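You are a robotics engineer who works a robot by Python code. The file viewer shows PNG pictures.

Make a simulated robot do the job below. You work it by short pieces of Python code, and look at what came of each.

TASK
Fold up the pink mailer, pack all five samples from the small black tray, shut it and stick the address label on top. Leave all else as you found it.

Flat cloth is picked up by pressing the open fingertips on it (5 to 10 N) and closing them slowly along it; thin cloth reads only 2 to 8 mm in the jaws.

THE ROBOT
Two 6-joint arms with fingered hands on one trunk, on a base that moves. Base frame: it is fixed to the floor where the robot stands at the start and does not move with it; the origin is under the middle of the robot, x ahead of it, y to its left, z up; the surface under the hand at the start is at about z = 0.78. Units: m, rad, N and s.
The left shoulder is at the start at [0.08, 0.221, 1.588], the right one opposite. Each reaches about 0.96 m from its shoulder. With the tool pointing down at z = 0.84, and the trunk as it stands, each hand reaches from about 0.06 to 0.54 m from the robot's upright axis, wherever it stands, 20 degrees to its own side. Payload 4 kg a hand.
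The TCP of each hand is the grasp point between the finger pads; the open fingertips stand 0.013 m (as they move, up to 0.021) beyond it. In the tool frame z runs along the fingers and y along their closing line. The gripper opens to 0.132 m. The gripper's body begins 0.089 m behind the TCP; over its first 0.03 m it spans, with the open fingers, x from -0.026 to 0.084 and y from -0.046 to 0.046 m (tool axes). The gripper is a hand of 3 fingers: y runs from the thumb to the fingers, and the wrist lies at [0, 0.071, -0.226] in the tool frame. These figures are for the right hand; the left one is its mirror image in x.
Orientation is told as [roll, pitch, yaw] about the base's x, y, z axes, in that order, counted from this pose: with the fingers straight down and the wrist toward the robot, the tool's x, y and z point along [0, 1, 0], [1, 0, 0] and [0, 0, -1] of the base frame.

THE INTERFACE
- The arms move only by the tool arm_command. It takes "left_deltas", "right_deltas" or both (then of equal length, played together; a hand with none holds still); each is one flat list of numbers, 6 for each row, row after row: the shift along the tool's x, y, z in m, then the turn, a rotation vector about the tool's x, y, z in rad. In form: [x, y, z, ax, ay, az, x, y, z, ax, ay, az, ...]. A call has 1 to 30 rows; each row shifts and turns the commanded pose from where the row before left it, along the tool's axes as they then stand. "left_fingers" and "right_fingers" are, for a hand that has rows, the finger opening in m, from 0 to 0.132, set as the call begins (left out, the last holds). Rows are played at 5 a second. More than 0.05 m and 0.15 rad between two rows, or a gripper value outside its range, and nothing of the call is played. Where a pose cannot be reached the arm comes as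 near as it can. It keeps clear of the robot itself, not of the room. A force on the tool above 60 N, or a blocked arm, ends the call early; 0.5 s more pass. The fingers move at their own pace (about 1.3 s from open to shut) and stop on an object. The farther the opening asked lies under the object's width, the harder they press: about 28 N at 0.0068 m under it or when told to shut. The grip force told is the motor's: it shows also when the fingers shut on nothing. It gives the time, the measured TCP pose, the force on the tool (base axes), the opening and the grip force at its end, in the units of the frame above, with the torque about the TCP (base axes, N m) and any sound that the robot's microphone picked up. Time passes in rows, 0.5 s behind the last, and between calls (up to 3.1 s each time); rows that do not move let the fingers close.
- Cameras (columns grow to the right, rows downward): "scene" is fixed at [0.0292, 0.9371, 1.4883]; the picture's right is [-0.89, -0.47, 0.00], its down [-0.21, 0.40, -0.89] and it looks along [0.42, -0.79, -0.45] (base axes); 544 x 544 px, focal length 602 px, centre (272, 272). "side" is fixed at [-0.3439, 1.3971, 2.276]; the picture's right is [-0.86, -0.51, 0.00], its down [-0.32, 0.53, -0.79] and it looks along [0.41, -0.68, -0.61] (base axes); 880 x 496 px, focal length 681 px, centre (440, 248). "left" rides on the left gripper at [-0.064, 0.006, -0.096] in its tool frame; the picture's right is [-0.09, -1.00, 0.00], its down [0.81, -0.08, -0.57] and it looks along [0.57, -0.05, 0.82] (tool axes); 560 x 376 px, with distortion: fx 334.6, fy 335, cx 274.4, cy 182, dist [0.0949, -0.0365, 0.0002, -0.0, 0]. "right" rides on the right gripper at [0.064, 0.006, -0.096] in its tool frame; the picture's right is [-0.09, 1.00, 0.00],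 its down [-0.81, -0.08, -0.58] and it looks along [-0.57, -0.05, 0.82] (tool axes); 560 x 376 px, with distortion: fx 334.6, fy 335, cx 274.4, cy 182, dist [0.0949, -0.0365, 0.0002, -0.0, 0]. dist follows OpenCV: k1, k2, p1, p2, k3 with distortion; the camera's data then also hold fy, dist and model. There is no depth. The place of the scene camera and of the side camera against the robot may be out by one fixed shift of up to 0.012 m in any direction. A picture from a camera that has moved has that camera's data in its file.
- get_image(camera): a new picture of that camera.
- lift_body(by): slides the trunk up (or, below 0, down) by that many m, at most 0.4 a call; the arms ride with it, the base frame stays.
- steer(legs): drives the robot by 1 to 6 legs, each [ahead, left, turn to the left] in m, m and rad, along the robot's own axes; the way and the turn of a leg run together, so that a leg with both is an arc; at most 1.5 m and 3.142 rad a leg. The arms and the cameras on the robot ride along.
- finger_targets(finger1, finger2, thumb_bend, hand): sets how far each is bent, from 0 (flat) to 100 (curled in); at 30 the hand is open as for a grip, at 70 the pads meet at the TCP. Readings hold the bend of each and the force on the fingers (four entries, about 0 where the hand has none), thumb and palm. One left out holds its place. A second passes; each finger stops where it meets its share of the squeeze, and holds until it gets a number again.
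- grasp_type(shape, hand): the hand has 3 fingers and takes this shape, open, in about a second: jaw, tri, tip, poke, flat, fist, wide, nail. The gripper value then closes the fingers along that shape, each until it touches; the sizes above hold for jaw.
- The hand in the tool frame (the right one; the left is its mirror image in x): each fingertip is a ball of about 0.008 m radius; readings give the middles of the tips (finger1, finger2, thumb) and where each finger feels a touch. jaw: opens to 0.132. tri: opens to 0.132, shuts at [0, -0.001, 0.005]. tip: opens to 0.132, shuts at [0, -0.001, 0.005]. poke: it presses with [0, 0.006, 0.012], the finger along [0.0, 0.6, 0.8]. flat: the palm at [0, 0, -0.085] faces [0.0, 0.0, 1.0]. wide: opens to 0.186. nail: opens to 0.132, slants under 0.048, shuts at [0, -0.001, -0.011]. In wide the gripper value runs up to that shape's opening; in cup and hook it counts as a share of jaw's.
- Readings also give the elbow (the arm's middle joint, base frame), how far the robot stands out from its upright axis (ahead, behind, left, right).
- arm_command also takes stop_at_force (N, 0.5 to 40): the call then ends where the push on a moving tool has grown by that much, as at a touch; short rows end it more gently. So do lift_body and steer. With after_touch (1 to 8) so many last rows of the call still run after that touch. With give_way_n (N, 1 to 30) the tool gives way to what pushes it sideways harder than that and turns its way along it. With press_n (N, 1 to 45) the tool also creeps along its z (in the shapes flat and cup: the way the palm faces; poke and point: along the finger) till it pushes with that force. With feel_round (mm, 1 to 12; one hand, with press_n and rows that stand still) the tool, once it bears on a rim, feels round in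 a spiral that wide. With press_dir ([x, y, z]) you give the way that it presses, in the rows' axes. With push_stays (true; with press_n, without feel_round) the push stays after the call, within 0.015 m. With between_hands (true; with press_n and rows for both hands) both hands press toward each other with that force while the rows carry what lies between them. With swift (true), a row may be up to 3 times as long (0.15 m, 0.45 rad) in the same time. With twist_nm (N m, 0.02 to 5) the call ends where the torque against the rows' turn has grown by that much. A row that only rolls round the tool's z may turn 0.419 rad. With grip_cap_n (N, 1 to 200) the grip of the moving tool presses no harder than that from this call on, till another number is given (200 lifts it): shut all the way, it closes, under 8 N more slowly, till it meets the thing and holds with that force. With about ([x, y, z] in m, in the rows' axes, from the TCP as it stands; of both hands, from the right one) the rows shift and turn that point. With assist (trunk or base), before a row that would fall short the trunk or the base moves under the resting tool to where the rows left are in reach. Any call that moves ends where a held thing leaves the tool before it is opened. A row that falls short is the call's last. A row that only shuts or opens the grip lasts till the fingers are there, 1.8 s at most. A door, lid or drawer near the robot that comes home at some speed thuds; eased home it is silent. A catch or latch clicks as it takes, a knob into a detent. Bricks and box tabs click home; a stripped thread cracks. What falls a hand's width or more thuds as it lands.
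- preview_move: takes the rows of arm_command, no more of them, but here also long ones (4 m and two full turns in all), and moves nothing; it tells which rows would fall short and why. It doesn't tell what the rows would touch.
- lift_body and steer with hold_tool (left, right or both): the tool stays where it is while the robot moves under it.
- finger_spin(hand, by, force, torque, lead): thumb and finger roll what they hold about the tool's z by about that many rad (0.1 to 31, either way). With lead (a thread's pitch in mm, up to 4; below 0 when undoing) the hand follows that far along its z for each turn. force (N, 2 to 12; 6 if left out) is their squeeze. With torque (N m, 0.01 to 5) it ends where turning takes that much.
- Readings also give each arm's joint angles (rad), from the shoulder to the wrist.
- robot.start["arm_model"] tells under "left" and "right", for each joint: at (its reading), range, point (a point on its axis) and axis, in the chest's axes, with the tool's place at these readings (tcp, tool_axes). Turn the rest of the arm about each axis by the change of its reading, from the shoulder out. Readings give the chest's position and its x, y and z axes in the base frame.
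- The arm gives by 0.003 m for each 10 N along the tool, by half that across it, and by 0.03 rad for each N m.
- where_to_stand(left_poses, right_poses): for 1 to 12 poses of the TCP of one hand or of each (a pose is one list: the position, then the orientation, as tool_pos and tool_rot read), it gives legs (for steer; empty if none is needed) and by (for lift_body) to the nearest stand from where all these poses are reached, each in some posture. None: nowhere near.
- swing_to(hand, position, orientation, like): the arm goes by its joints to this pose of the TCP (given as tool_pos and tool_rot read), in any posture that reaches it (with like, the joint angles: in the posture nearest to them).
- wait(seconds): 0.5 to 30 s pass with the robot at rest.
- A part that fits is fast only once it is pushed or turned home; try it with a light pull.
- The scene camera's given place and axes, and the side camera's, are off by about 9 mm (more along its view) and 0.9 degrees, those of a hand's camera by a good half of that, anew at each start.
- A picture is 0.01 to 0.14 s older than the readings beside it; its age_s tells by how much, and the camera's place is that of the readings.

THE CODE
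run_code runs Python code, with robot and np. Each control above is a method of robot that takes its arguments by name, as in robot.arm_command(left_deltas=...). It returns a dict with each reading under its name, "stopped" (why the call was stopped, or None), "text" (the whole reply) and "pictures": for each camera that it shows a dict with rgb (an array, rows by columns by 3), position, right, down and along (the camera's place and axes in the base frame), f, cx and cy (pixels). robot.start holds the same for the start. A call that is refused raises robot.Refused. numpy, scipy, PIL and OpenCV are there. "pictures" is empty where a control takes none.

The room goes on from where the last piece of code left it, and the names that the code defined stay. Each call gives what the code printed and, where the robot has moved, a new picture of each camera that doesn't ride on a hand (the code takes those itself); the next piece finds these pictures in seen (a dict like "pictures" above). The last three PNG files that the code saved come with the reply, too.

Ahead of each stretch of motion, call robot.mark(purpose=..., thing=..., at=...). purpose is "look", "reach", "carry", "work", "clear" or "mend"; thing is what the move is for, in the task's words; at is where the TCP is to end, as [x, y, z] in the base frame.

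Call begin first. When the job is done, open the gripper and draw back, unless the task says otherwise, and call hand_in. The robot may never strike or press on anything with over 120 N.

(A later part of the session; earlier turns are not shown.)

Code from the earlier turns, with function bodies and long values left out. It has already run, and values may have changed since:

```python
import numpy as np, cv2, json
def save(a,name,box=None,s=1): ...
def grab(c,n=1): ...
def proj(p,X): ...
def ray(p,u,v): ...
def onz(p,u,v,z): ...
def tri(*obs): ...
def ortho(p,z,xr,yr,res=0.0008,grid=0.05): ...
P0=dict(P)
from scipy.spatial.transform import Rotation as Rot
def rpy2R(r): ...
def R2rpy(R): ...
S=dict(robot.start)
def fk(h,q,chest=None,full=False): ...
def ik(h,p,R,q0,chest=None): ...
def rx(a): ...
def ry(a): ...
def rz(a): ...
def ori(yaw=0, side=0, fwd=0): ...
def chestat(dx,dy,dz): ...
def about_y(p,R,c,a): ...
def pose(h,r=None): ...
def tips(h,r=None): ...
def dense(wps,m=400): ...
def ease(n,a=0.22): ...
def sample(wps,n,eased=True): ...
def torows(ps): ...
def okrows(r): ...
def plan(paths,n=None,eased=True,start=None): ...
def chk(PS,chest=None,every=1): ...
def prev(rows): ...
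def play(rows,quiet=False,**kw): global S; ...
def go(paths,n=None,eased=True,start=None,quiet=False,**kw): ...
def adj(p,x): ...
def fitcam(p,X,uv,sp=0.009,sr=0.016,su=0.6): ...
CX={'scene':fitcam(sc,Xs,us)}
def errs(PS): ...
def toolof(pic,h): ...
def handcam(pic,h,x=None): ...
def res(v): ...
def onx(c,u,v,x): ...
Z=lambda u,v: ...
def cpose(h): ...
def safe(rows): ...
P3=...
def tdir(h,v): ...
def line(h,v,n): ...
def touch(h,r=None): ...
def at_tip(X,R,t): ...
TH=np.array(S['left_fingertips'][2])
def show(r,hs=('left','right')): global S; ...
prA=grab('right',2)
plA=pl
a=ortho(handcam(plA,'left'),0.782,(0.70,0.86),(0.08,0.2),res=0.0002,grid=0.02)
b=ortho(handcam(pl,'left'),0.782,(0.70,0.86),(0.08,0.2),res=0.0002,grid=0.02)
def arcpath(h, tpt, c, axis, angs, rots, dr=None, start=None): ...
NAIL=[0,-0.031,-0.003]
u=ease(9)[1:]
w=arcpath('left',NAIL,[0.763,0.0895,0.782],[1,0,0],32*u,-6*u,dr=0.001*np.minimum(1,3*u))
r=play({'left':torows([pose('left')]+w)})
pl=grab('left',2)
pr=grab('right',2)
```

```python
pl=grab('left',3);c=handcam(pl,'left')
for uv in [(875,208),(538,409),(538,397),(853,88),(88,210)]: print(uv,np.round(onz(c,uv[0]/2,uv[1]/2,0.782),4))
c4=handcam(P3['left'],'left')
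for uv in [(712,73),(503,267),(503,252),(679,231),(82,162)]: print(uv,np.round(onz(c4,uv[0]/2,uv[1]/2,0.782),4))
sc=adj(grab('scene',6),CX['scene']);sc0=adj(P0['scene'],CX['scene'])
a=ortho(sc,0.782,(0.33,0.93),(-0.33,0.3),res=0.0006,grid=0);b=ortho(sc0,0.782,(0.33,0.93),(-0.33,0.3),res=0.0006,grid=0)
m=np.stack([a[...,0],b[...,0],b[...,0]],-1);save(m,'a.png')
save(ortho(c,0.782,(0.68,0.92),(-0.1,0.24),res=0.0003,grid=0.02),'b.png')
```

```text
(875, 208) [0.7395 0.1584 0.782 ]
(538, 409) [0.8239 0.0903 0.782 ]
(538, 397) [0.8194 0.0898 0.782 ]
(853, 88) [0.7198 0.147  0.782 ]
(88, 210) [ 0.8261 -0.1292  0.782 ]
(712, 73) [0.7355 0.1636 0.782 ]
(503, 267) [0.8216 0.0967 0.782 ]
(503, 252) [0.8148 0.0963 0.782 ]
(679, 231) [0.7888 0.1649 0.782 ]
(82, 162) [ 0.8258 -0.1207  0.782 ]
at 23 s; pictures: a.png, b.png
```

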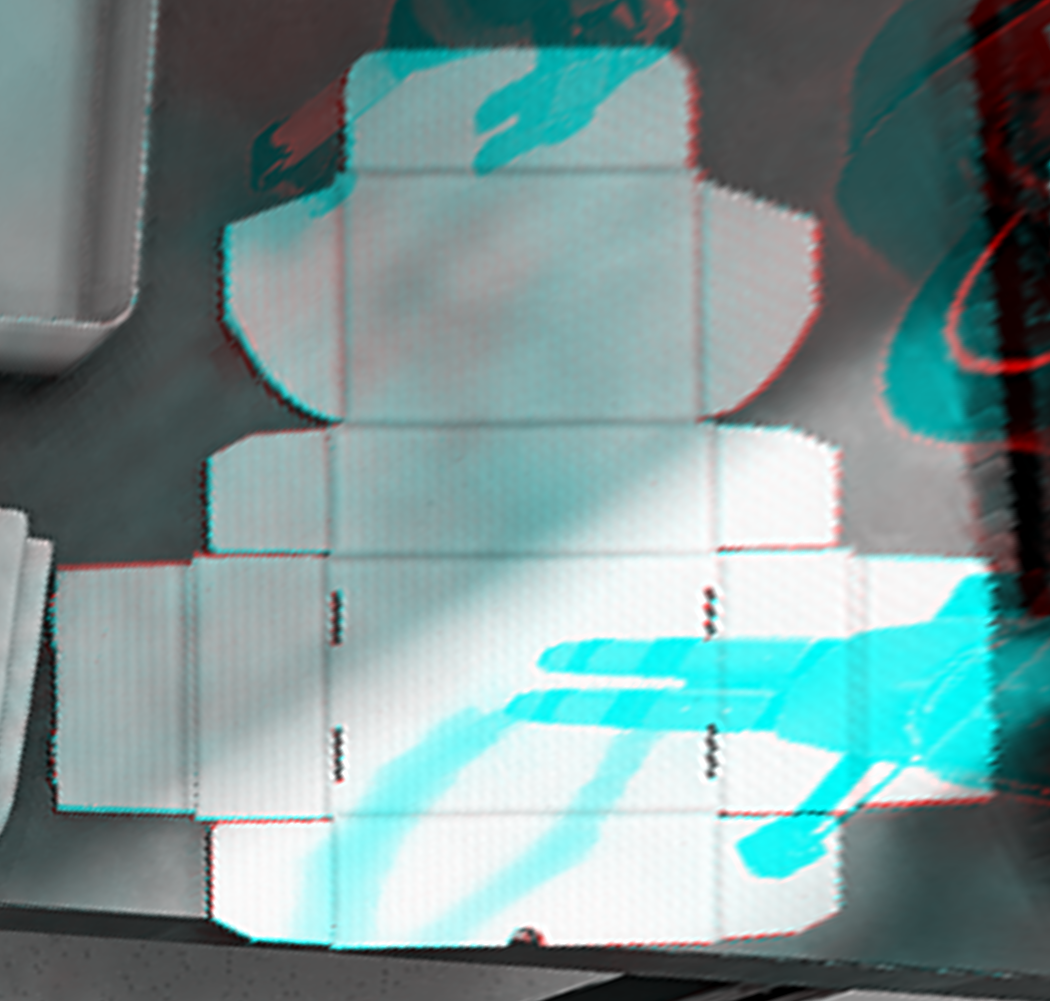

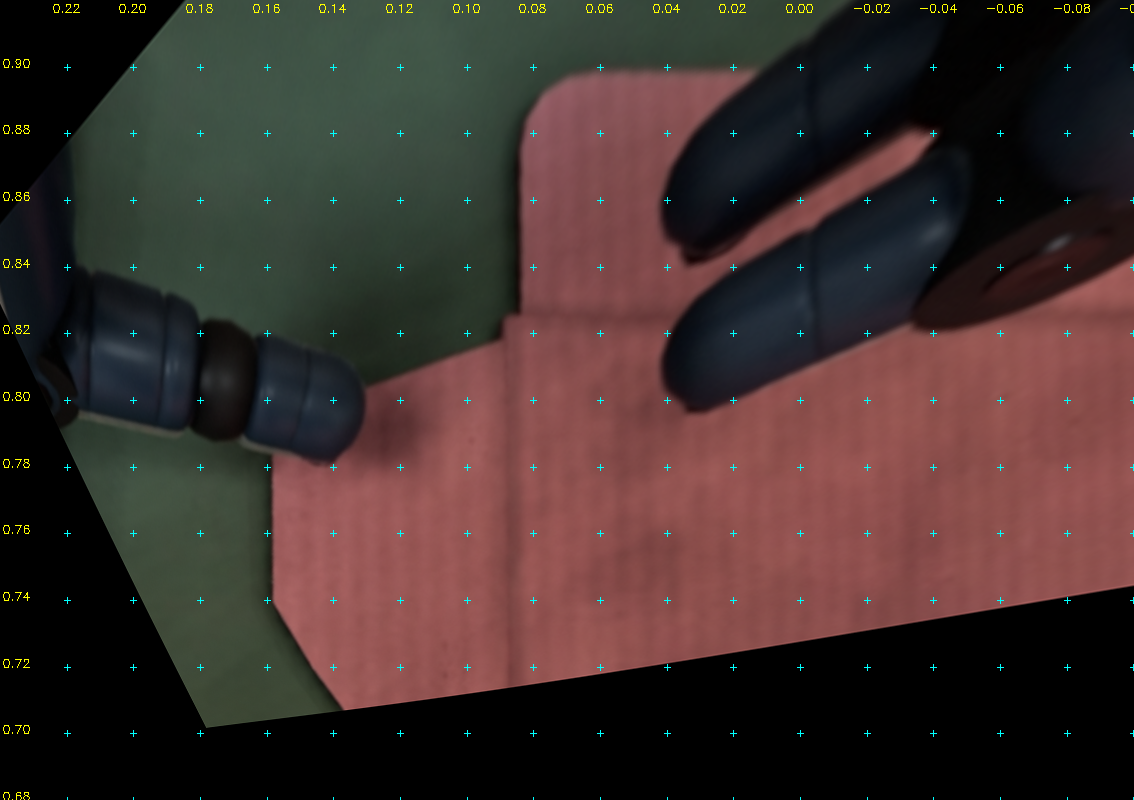

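```python
robot.mark(purpose='mend',thing='pink mailer',at=[0.763,0.125,0.795])
Ra=ori(-90,-30,0)
r=go({'left':[(at_tip([0.763,0.166,0.805],Ra,TH),Ra),(at_tip([0.763,0.1685,0.7905],Ra,TH),Ra)]},n=6,quiet=True)
print(tips('left')[2])
rows=line('left',[0,-0.0085,0],5);rows['left']=np.vstack([np.zeros((3,6)),rows['left']])
r=play(rows,press_n=2.5,press_dir=tdir('left',[0,0,-1]))
print([l for l in r['text'].split('\n') if 'left_touch' in l],r['left_fingertips'],r['right_contact_force'],r['right_wrist_torque'])
pl=grab('left',2);save(pl['rgb'],'l.png',(200,100,480,300),4)
save(ortho(handcam(pl,'left'),0.782,(0.70,0.86),(0.08,0.2),res=0.0002,grid=0.02),'b.png')
```

```text
err left [0.2 1.  0.2] mm [-0.1 -0.1  0.2]
[0.76327034 0.17058051 0.79008553]
t 26.3 stopped None
left pos [0.7645, 0.1293, 0.7948] rot [  0.1 -29.9 -90. ] F [0.6, 4.2, 5.1] T [0.19, 0.01, -0.01] open 0.0446 grip 0.0
    ff [0.2, 0.0, 0.0, 0.1, 7.1, 0.0] bend [61.0, 61.0, 48.0] q [-0.086, 0.332, 0.0, 1.04, -0.182, -1.386, -1.45]
    tips [[0.7522, 0.1097, 0.819], [0.7768, 0.1098, 0.8189], [0.764, 0.1634, 0.7885]] touch [None, None, array([0.7636, 0.1569, 0.7816])]
['left_touch: [-, -, [-0.0009, -0.0305, -0.0023]]'] [[-0.0123, 0.0291, -0.0112], [0.0123, 0.0289, -0.0112], [-0.0005, -0.0327, -0.0115]] [0.8, -2.7, 15.0] [0.12, 0.05, -0.16]
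at 26 s; pictures: scene, side, l.png, b.png
```

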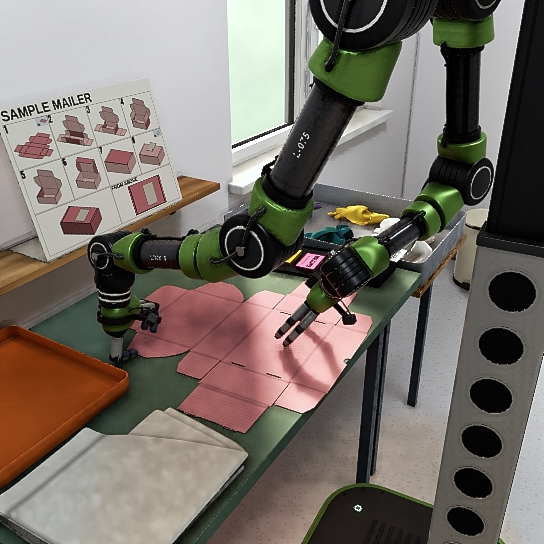

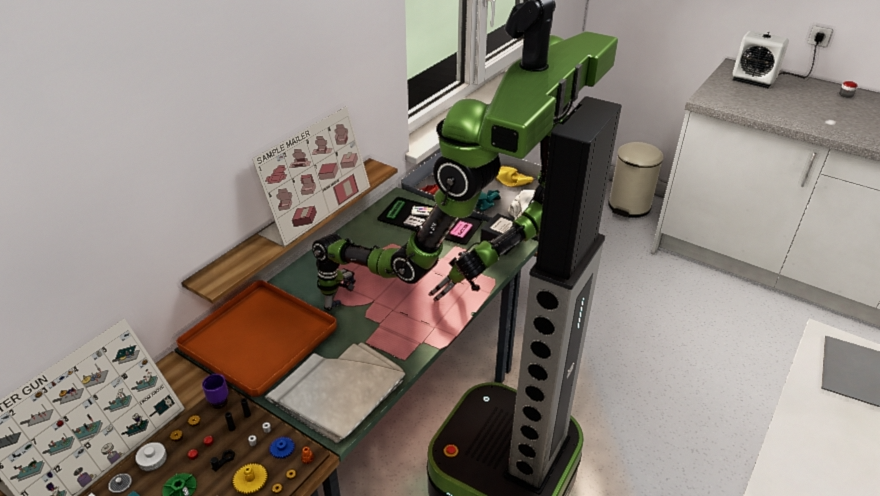

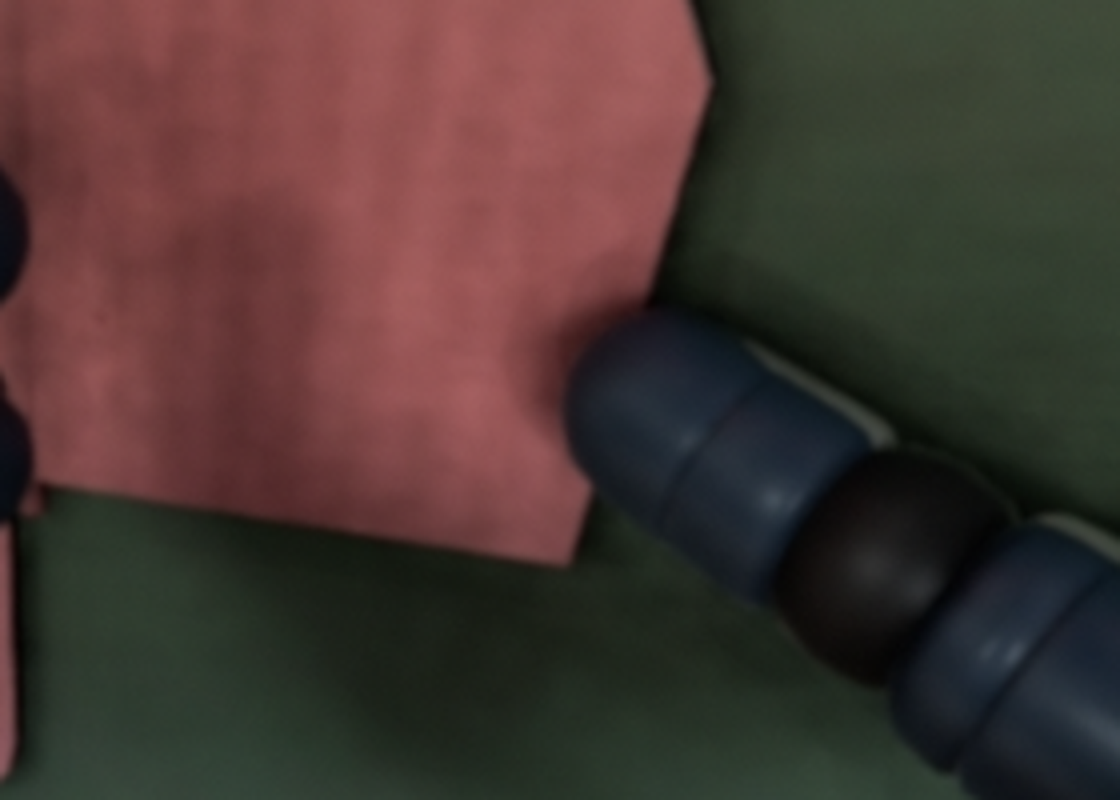

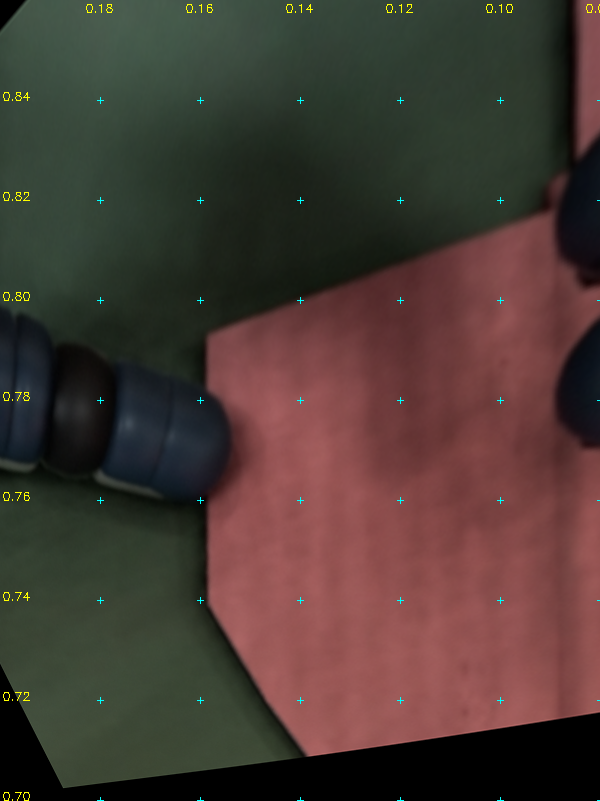

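```python
robot.mark(purpose='work',thing='pink mailer',at=[0.764,0.126,0.808])
steps=[[0,-0.001,0.0005],[0,-0.0005,0.001],[0,-0.0003,0.0015],[0,-0.0002,0.002],[0,-0.0002,0.0025],[0,-0.0003,0.003],[0,-0.0004,0.003]]
rows={'left':np.array([tdir('left',s)+[0,0,0] for s in steps])}
r=play(rows,press_n=3,press_dir=tdir('left',[0,-1,0]))
print([l for l in r['text'].split('\n') if 'left_touch' in l],r['left_fingertips'],r['right_contact_force'],r['right_wrist_torque'])
pl=grab('left',2);save(pl['rgb'],'l.png',None,2)
save(grab('scene',2)['rgb'],'a.png',(70,260,270,400),5)
```

```text
t 28.4 stopped None
left pos [0.7647, 0.1295, 0.8063] rot [  0.1 -30.  -90. ] F [0.4, 4.0, -1.3] T [0.06, -0.01, 0.0] open 0.0442 grip 0.0
    ff [0.0, 0.0, 0.1, 0.0, 4.0, 0.0] bend [61.0, 61.0, 48.0] q [-0.086, 0.316, 0.0, 1.096, -0.176, -1.428, -1.457]
    tips [[0.7524, 0.1099, 0.8305], [0.777, 0.1101, 0.8305], [0.7642, 0.1636, 0.7999]] touch [None, None, array([0.7659, 0.157 , 0.7905])]
['left_touch: [-, -, [0.0012, -0.0317, 0.0]]'] [[-0.0123, 0.0291, -0.0112], [0.0123, 0.0289, -0.0112], [-0.0005, -0.0327, -0.0115]] [1.1, -1.4, 15.2] [-0.01, 0.03, -0.21]
at 28 s; pictures: scene, side, l.png, a.png
```

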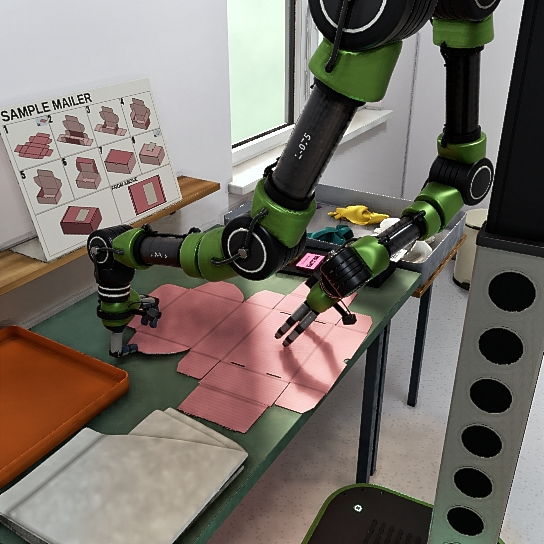

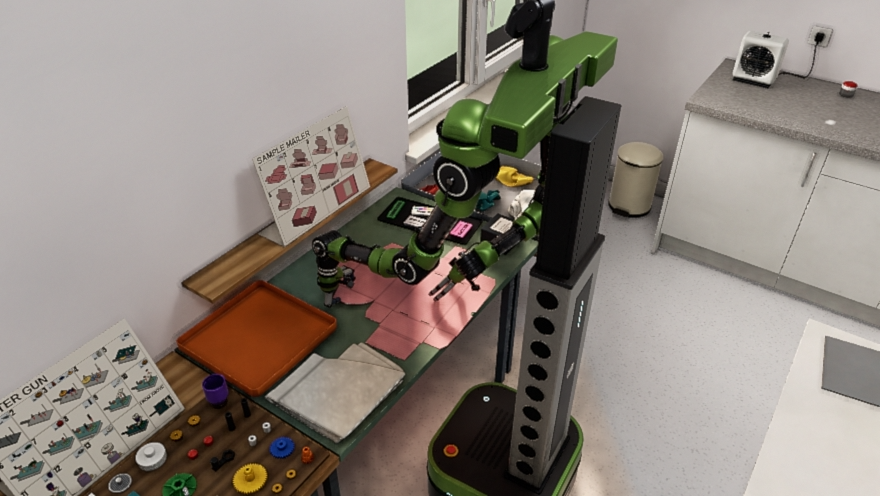

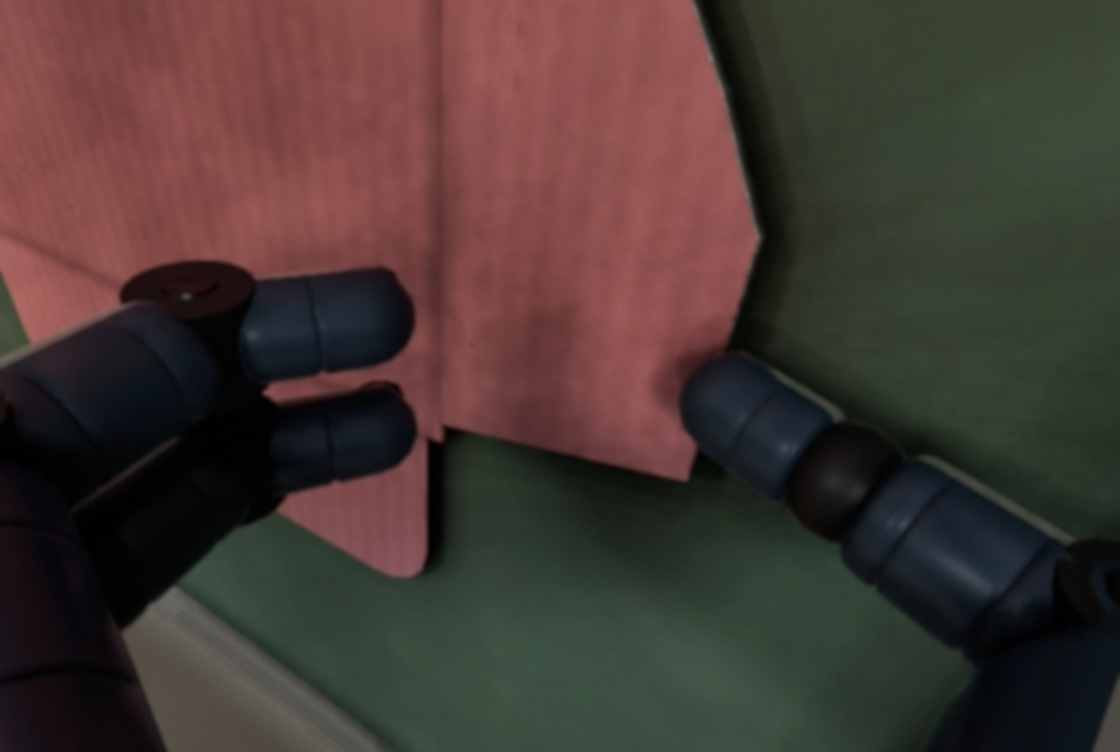

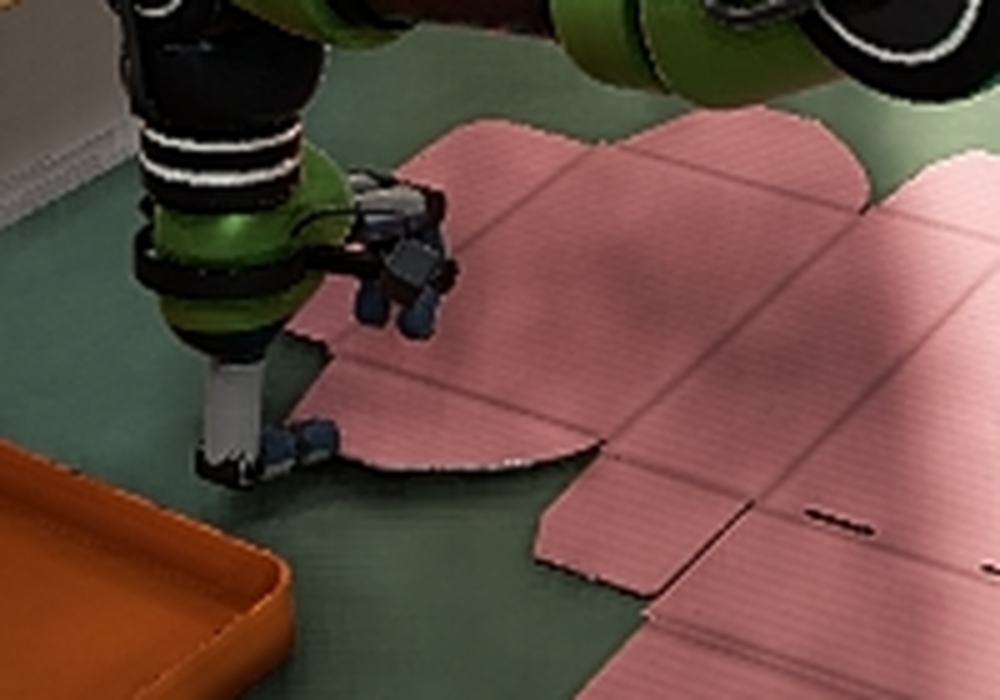

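```python
NAIL=[0,-0.0317,-0.001]
u=ease(8)[1:]
w=arcpath('left',NAIL,[0.763,0.087,0.782],[1,0,0],25*u,0*u,dr=-0.001*u)
robot.mark(purpose='work',thing='pink mailer',at=[float(x) for x in w[-1][0]])
r=play({'left':torows([pose('left')]+w)},press_n=3,press_dir=tdir('left',[0,-0.94,-0.34]))
print([l for l in r['text'].split('\n') if 'left_touch' in l],r['right_contact_force'],r['right_wrist_torque'])
pl=grab('left',2);save(pl['rgb'],'l.png',None,2)
save(grab('scene',2)['rgb'],'a.png',(70,260,270,400),5)
```

```text
t 30.6 stopped None
left pos [0.7637, 0.1129, 0.835] rot [ -0.1 -30.1 -89.9] F [0.9, 0.3, -0.6] T [-0.01, -0.01, -0.03] open 0.0434 grip 0.1
    ff [0.0, 0.1, 0.0, 0.0, 0.0, 0.0] bend [61.0, 61.0, 48.0] q [-0.115, 0.302, 0.0, 1.201, -0.171, -1.522, -1.443]
    tips [[0.7514, 0.0933, 0.8593], [0.776, 0.0935, 0.8592], [0.764, 0.1455, 0.8296]] touch None
[] [0.4, -1.8, 16.2] [0.18, 0.08, -0.17]
at 31 s; pictures: scene, side, l.png, a.png
```

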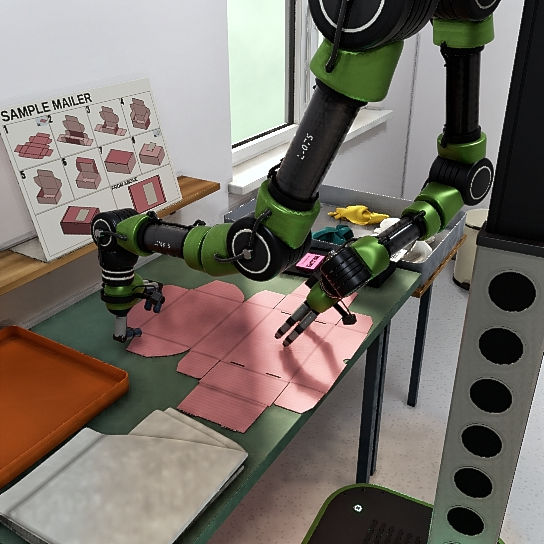

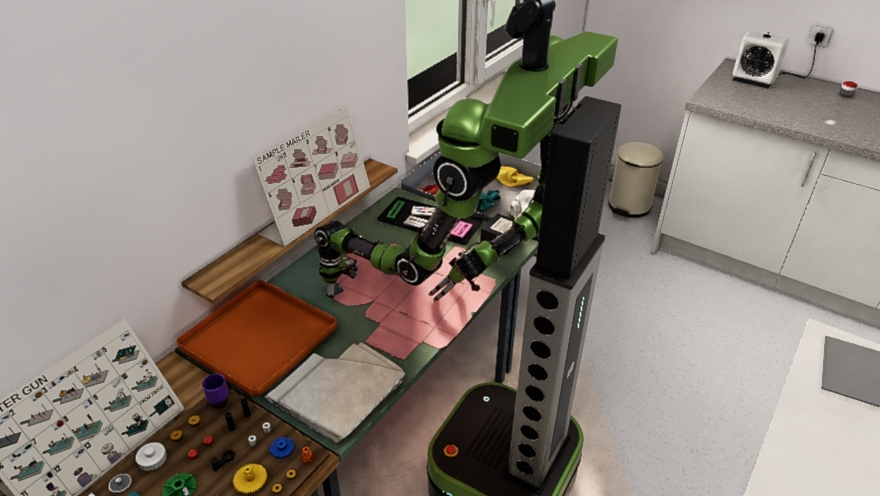

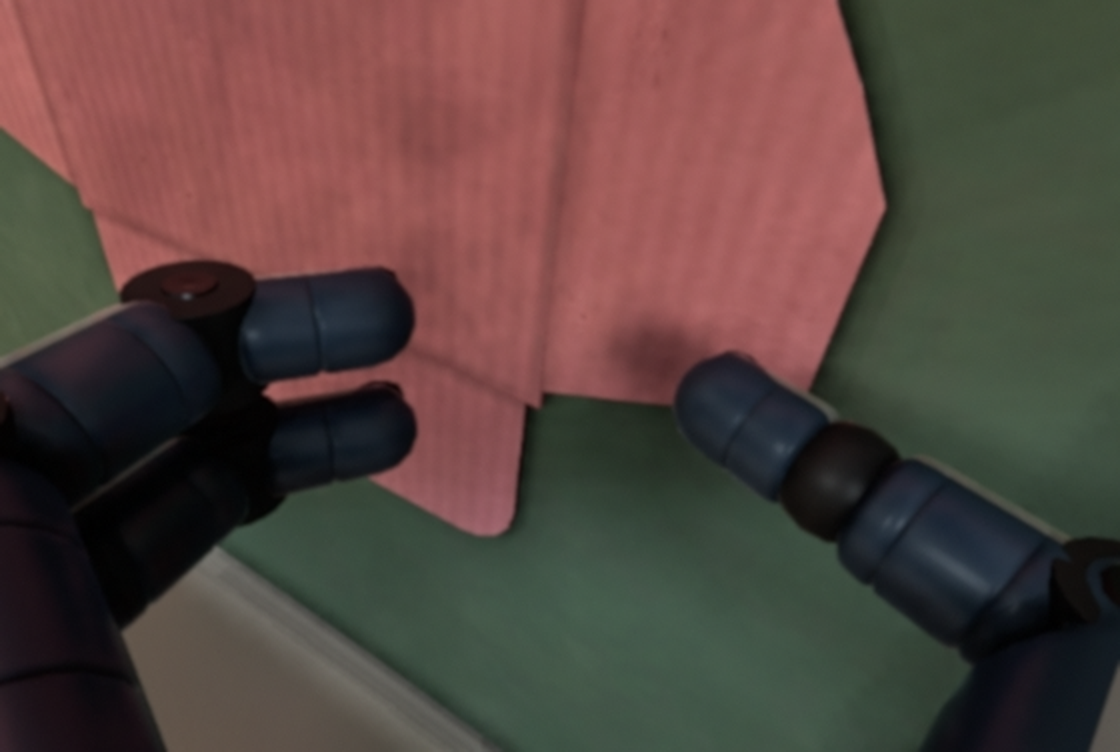

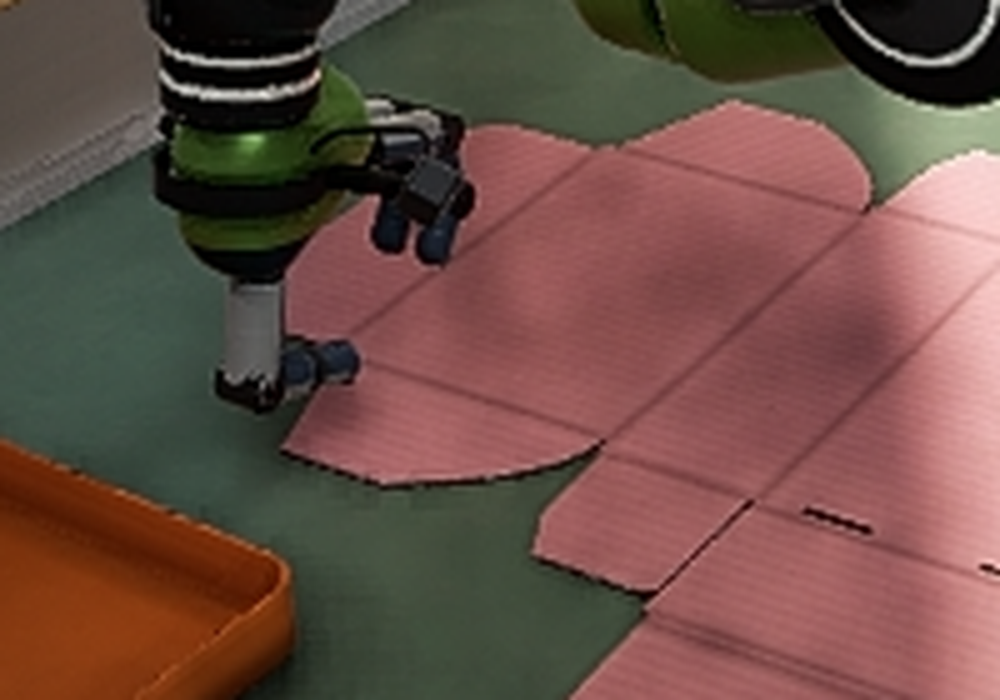

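```python
c=handcam(grab('left',2),'left');print(np.round(onz(c,885/2,207/2,0.782),4),np.round(onz(c,542/2,392/2,0.782),4))
ye=onz(c,885/2,207/2,0.782)[1]
robot.mark(purpose='mend',thing='pink mailer',at=[0.757,0.125,0.792])
r=play({'right':np.zeros((3,6))},press_n=27,press_dir=tdir('right',[0,0,-1]),push_stays=True)
Ra=ori(-90,-25,0)
r=go({'left':[(at_tip([0.757,ye+0.006,0.805],Ra,TH),Ra),(at_tip([0.757,ye+0.009,0.7905],Ra,TH),Ra)]},n=6,quiet=True)
print(tips('left')[2])
rows=line('left',[0,-0.0135,0],6);rows['left']=np.vstack([np.zeros((3,6)),rows['left']])
r=play(rows,press_n=4,press_dir=tdir('left',[0,0,-1]))
def ltouch(h='left'):
    print([l for l in S['text'].split('\n') if h+'_touch' in l],S[h+'_fingertips'],'other',S[('right' if h=='left' else 'left')+'_contact_force'],S[('right' if h=='left' else 'left')+'_wrist_torque'])
ltouch()
pl=grab('left',2);plW=pl;save(pl['rgb'],'l.png',(200,100,480,300),4)
save(ortho(handcam(pl,'left'),0.782,(0.70,0.86),(0.08,0.2),res=0.0002,grid=0.02),'b.png')
```

```text
[0.7412 0.156  0.782 ] [0.8197 0.0867 0.782 ]
t 31.4 stopped None
right pos [0.5086, -0.0609, 0.8006] rot [-35.4  -3.8  92.1] F [0.1, -2.8, 26.7] T [0.18, 0.04, -0.13] open 0.0846 grip 0.0
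    ff [15.6, 0.0, 0.1, 0.0, 11.1, 0.0] bend [45.0, 44.0, 44.0] q [-1.15, -0.339, 0.0, 1.667, -0.738, -1.747, -0.182]
    tips [[0.5, -0.0106, 0.7935], [0.52, -0.0105, 0.8065], [0.5125, -0.1128, 0.7945]] touch [array([ 0.502 , -0.0082,  0.7832]), None, array([ 0.5142, -0.1163,  0.7834])]
  err left [ 0.3  0.7 -1.6] mm [-0.2 -0.1  0.2]
[0.75739759 0.16549625 0.78886931]
t 36.6 stopped None
left pos [0.7575, 0.1233, 0.794] rot [  0.3 -24.5 -89.9] F [0.6, 9.5, 7.2] T [0.31, 0.01, 0.02] open 0.0459 grip 0.1
    ff [0.0, 0.0, 0.0, 0.2, 10.3, 0.0] bend [61.0, 61.0, 48.0] q [-0.145, 0.321, 0.0, 1.061, -0.272, -1.424, -1.381]
    tips [[0.7452, 0.1014, 0.8162], [0.7698, 0.1017, 0.8163], [0.7576, 0.1588, 0.7902]] touch [None, None, array([0.7579, 0.1547, 0.7829])]
['left_touch: [-, -, [0.0005, -0.0332, -0.0029]]'] [[-0.0123, 0.0291, -0.0112], [0.0123, 0.0289, -0.0112], [0.0002, -0.0339, -0.0113]] other [1.6, -3.7, 26.3] [0.13, 0.01, -0.21]
at 37 s; pictures: scene, side, l.png, b.png
```

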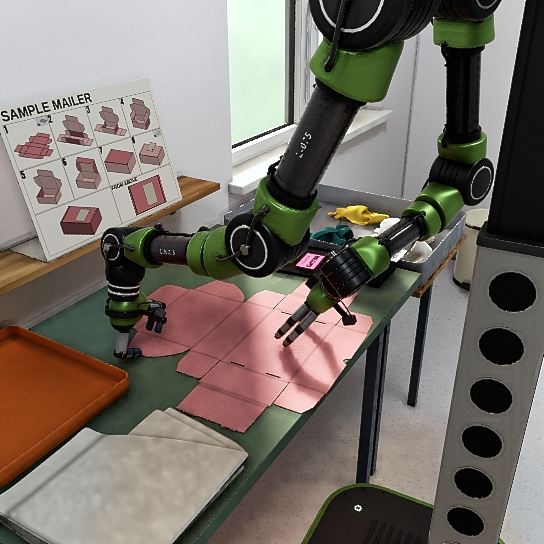

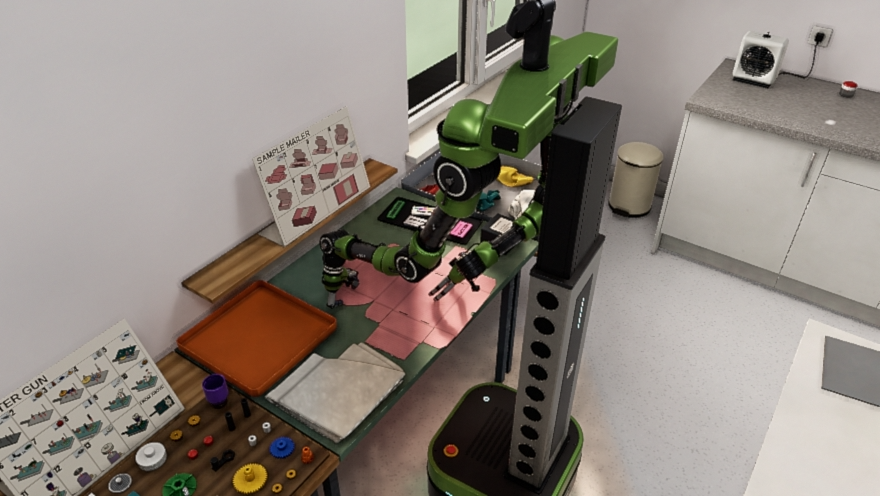

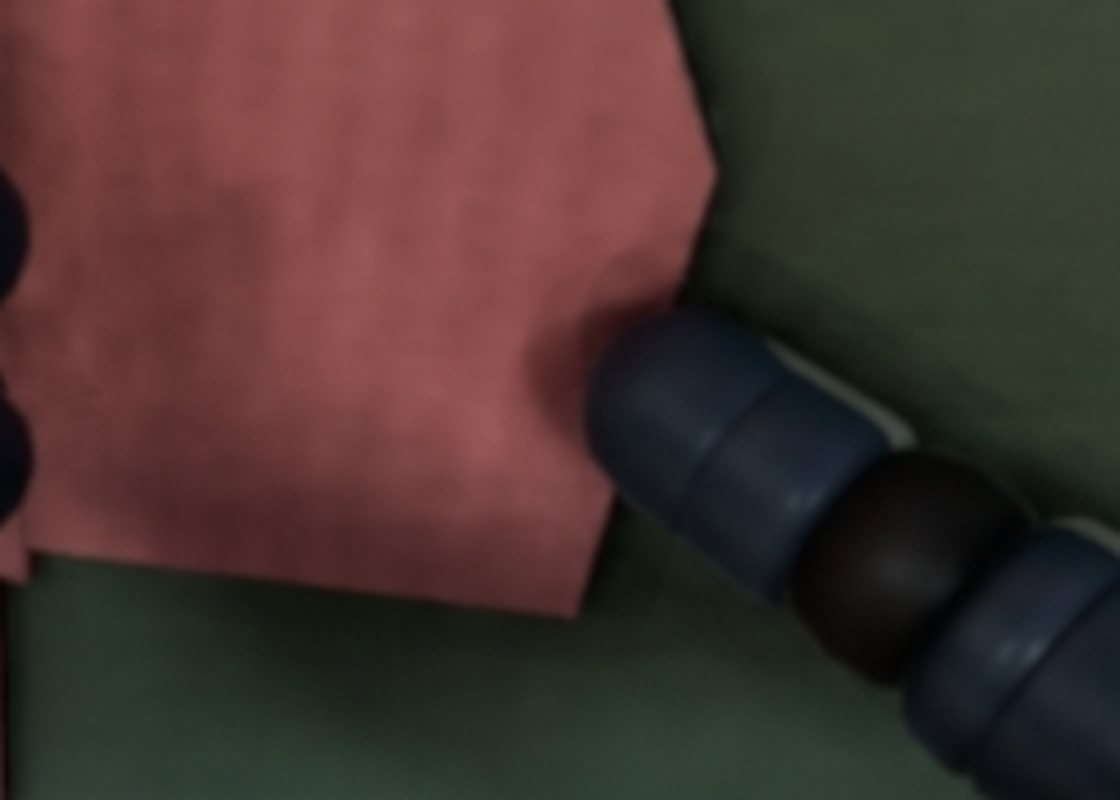

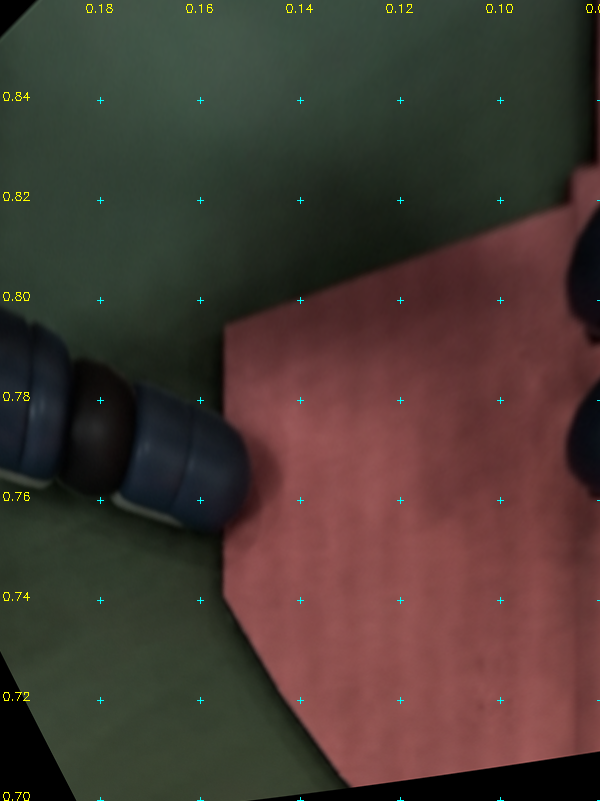

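```python
NAIL=[0,-0.033,-0.002]
u=np.array([0.03,0.09,0.18,0.3,0.45,0.62,0.8,0.93,1.0])
w=arcpath('left',NAIL,[0.757,0.0835,0.782],[1,0,0],16*u,-8*u,dr=-0.0005*u)
robot.mark(purpose='work',thing='pink mailer',at=[float(x) for x in w[-1][0]])
r=play({'left':torows([pose('left')]+w)},press_n=6,press_dir=tdir('left',[0,-0.98,-0.2]));ltouch()
pl=grab('left',2);save(pl['rgb'],'l.png',None,2)
save(grab('scene',2)['rgb'],'a.png',(70,260,270,400),5)
```

```text
t 39.1 stopped None
left pos [0.7589, 0.1253, 0.8147] rot [  0.1 -32.4 -90.5] F [3.0, 7.8, -0.5] T [0.16, -0.04, -0.07] open 0.0429 grip 0.0
    ff [0.0, 0.1, 0.1, 0.1, 8.4, 0.1] bend [61.0, 61.0, 48.0] q [-0.077, 0.295, 0.0, 1.143, -0.133, -1.447, -1.485]
    tips [[0.7464, 0.1068, 0.8397], [0.771, 0.1068, 0.8397], [0.7599, 0.1578, 0.8088]] touch [None, None, array([0.7571, 0.1511, 0.7995])]
['left_touch: [-, -, [-0.002, -0.0299, -0.001]]'] [[-0.0123, 0.0291, -0.0112], [0.0123, 0.0289, -0.0112], [0.0008, -0.0306, -0.0124]] other [-1.3, -5.6, 26.5] [0.11, 0.08, -0.38]
at 39 s; pictures: scene, side, l.png, a.png
```

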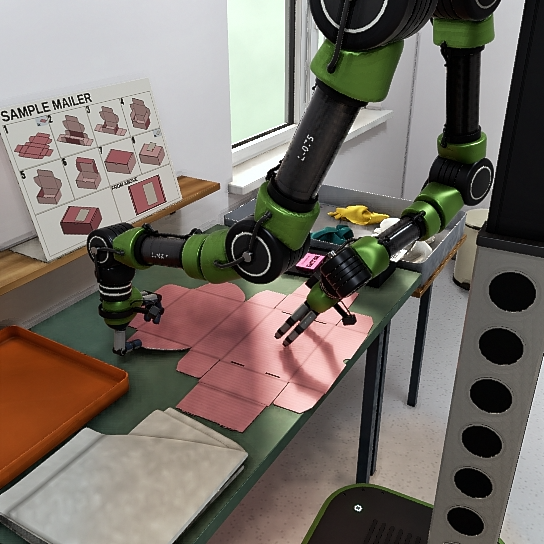

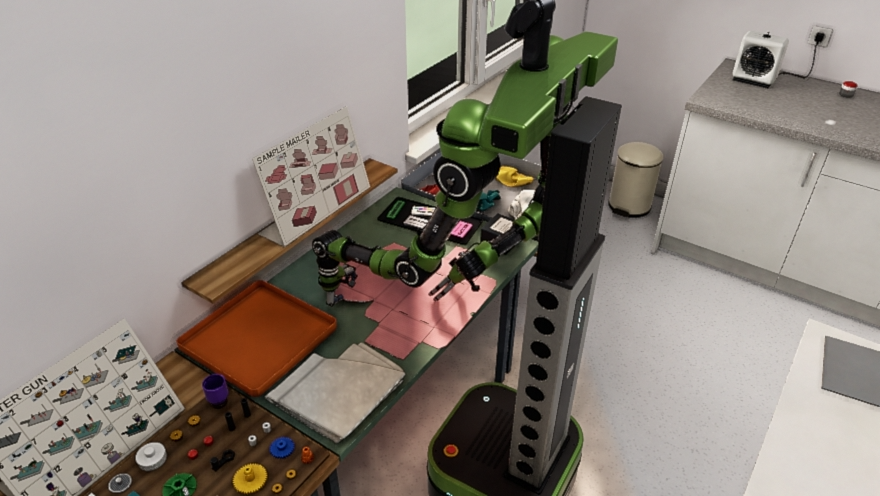

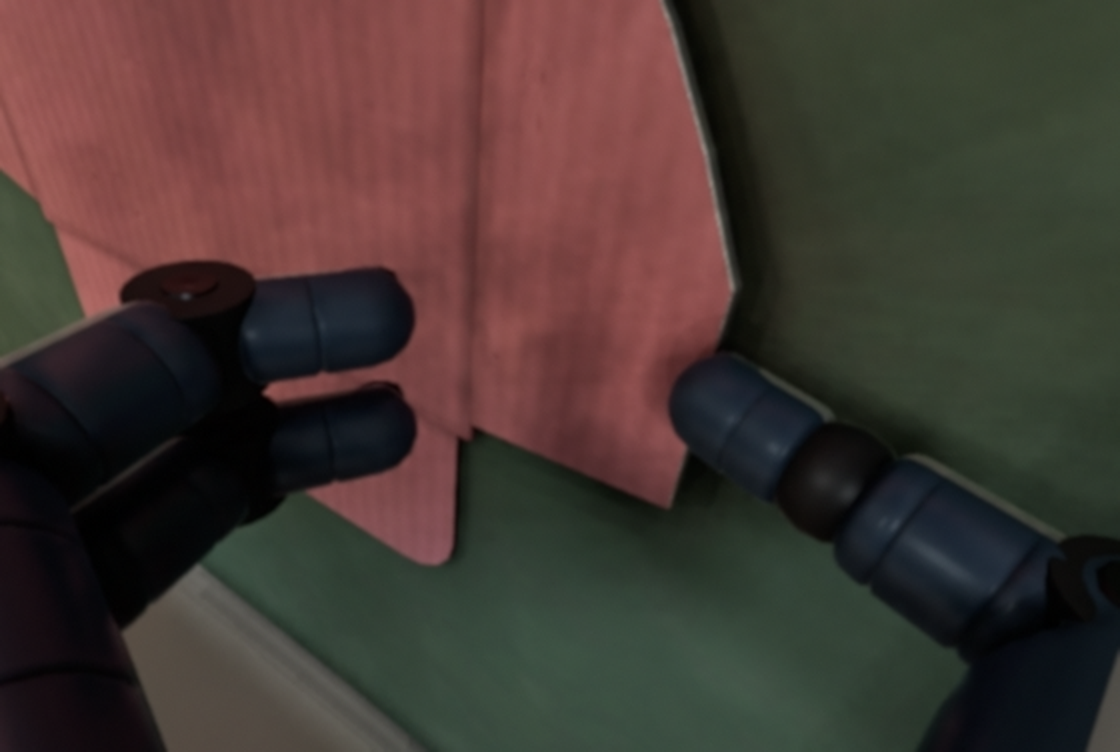

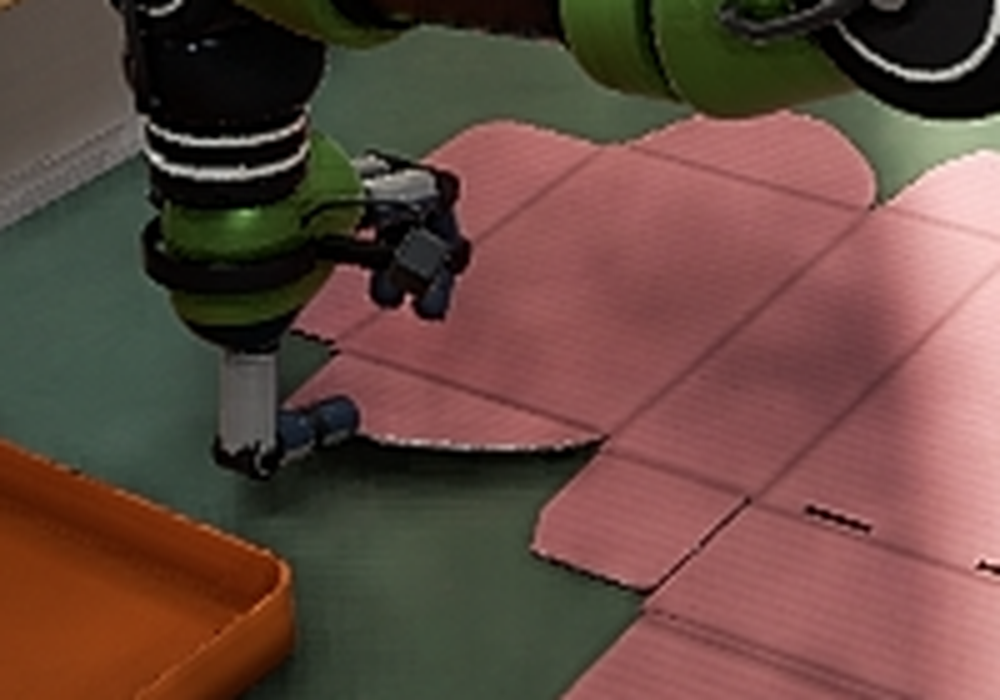

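```python
NAIL=[0,-0.030,-0.001]
u=np.array([0.04,0.13,0.27,0.43,0.6,0.76,0.9,1.0])
w=arcpath('left',NAIL,[0.757,0.082,0.782],[1,0,0],21*u,0*u,dr=-0.0015*np.minimum(1,2*u))
w=[(p+[0.001*min(1,3*k),0,0],R) for (p,R),k in zip(w,u)]
robot.mark(purpose='work',thing='pink mailer',at=[float(x) for x in w[-1][0]])
r=play({'left':torows([pose('left')]+w)},press_n=8,press_dir=tdir('left',[0,-0.92,-0.39]));ltouch()
pl=grab('left',2);save(pl['rgb'],'l.png',None,2)
save(grab('scene',2)['rgb'],'a.png',(70,260,270,400),5)
```

```text
t 41.1 stopped None
left pos [0.7597, 0.1122, 0.8385] rot [  0.1 -32.5 -90.2] F [-0.7, 5.6, 3.2] T [0.18, 0.03, -0.04] open 0.0431 grip 0.0
    ff [0.0, 0.0, 0.0, 0.0, 6.4, 0.1] bend [61.0, 61.0, 48.0] q [-0.101, 0.286, 0.0, 1.227, -0.131, -1.524, -1.47]
    tips [[0.7473, 0.0937, 0.8636], [0.7719, 0.0938, 0.8635], [0.7606, 0.1447, 0.8325]] touch [None, None, array([0.7571, 0.1389, 0.8229])]
['left_touch: [-, -, [-0.0027, -0.0309, -0.0012]]'] [[-0.0123, 0.0291, -0.0112], [0.0123, 0.0289, -0.0112], [0.0008, -0.0306, -0.0124]] other [-0.1, -6.3, 27.2] [0.08, 0.04, -0.49]
at 41 s; pictures: scene, side, l.png, a.png
```

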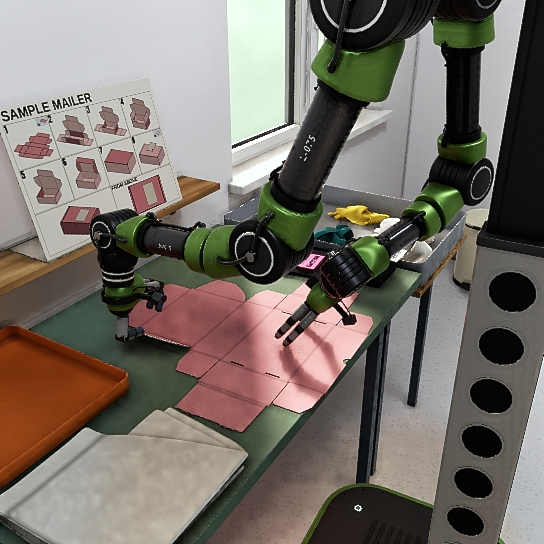

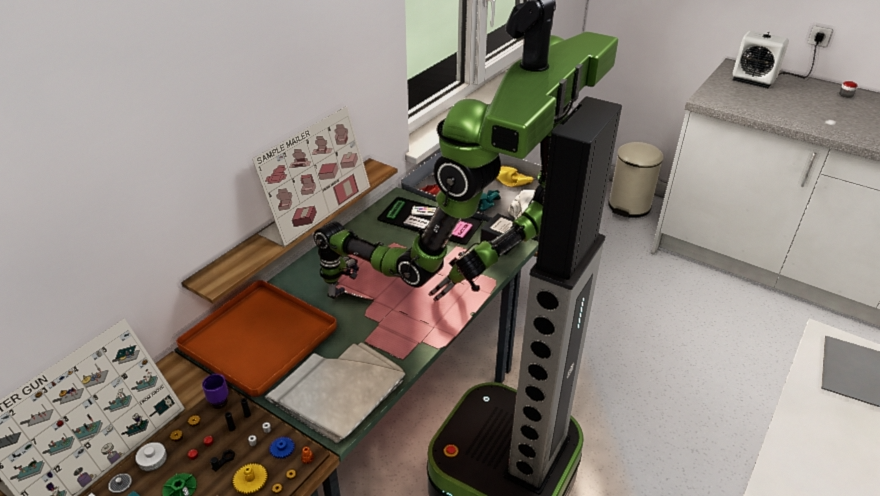

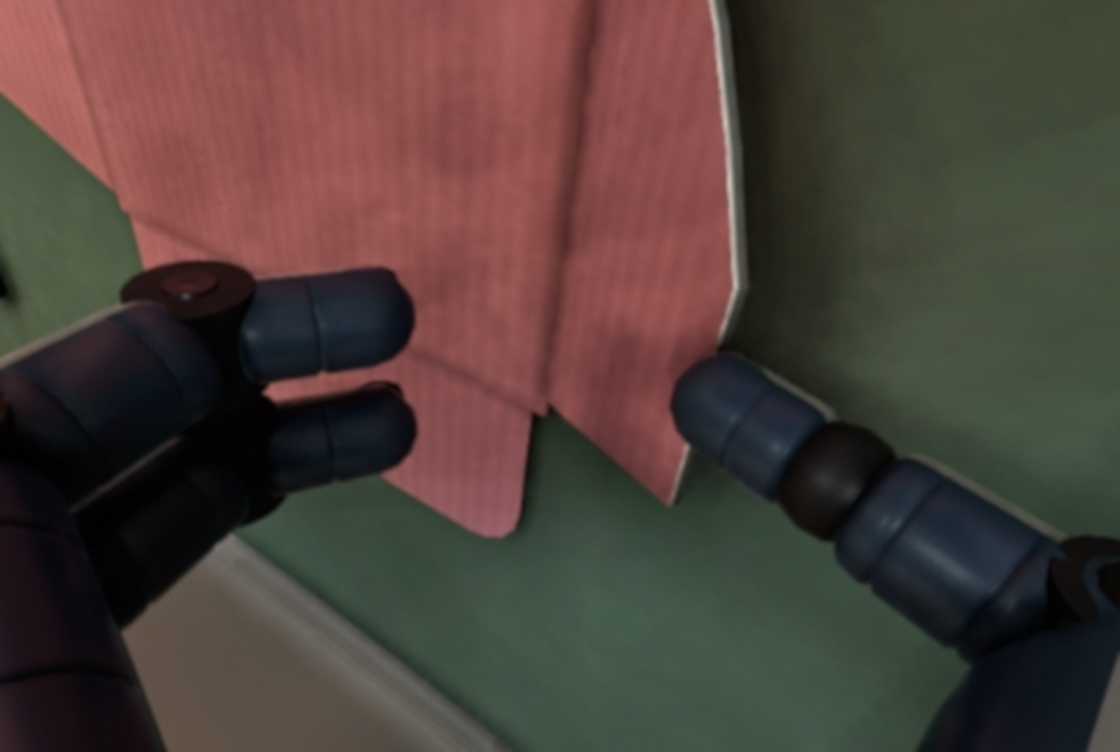

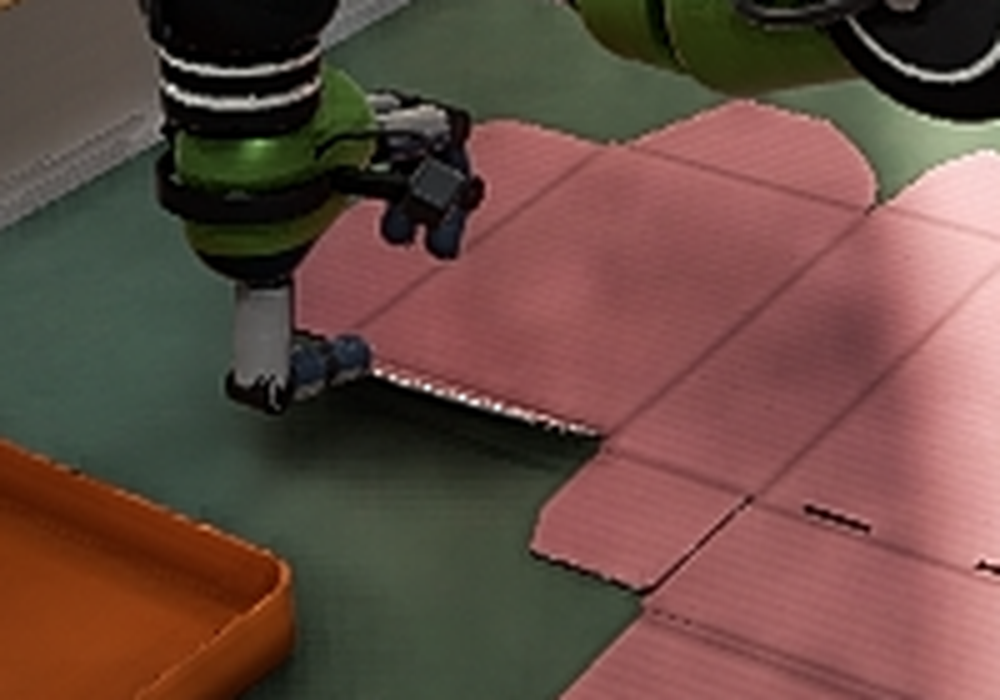

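```python
robot.mark(purpose='reach',thing='pink mailer',at=[0.762,0.135,0.804])
Rb=ori(-90,-38,0)
r=go({'left':[(at_tip([0.761,0.153,0.833],ori(-90,-33,0),TH),ori(-90,-33,0)),(at_tip([0.762,0.165,0.812],ori(-90,-36,0),TH),ori(-90,-36,0)),(at_tip([0.762,0.167,0.7925],Rb,TH),Rb)]},n=6)
pl=grab('left',2);save(pl['rgb'],'l.png',None,2)
save(grab('scene',2)['rgb'],'a.png',(70,260,270,400),5)
```

```text
t 42.8 stopped None
left pos [0.7614, 0.133, 0.8008] rot [  0.1 -38.4 -90.1] F [0.2, 0.4, 0.9] T [0.02, -0.02, 0.02] open 0.044 grip 0.1
    ff [0.1, 0.1, 0.1, 0.0, 0.0, 0.0] bend [61.0, 61.0, 48.0] q [-0.009, 0.321, 0.0, 1.04, -0.03, -1.36, -1.557]
    tips [[0.749, 0.1172, 0.8276], [0.7736, 0.1173, 0.8275], [0.7615, 0.1654, 0.791]] touch None
  err left [-0.8 -2.8 -0.8] mm [-0.4 -0.1 -0.1]
at 43 s; pictures: scene, side, l.png, a.png
```

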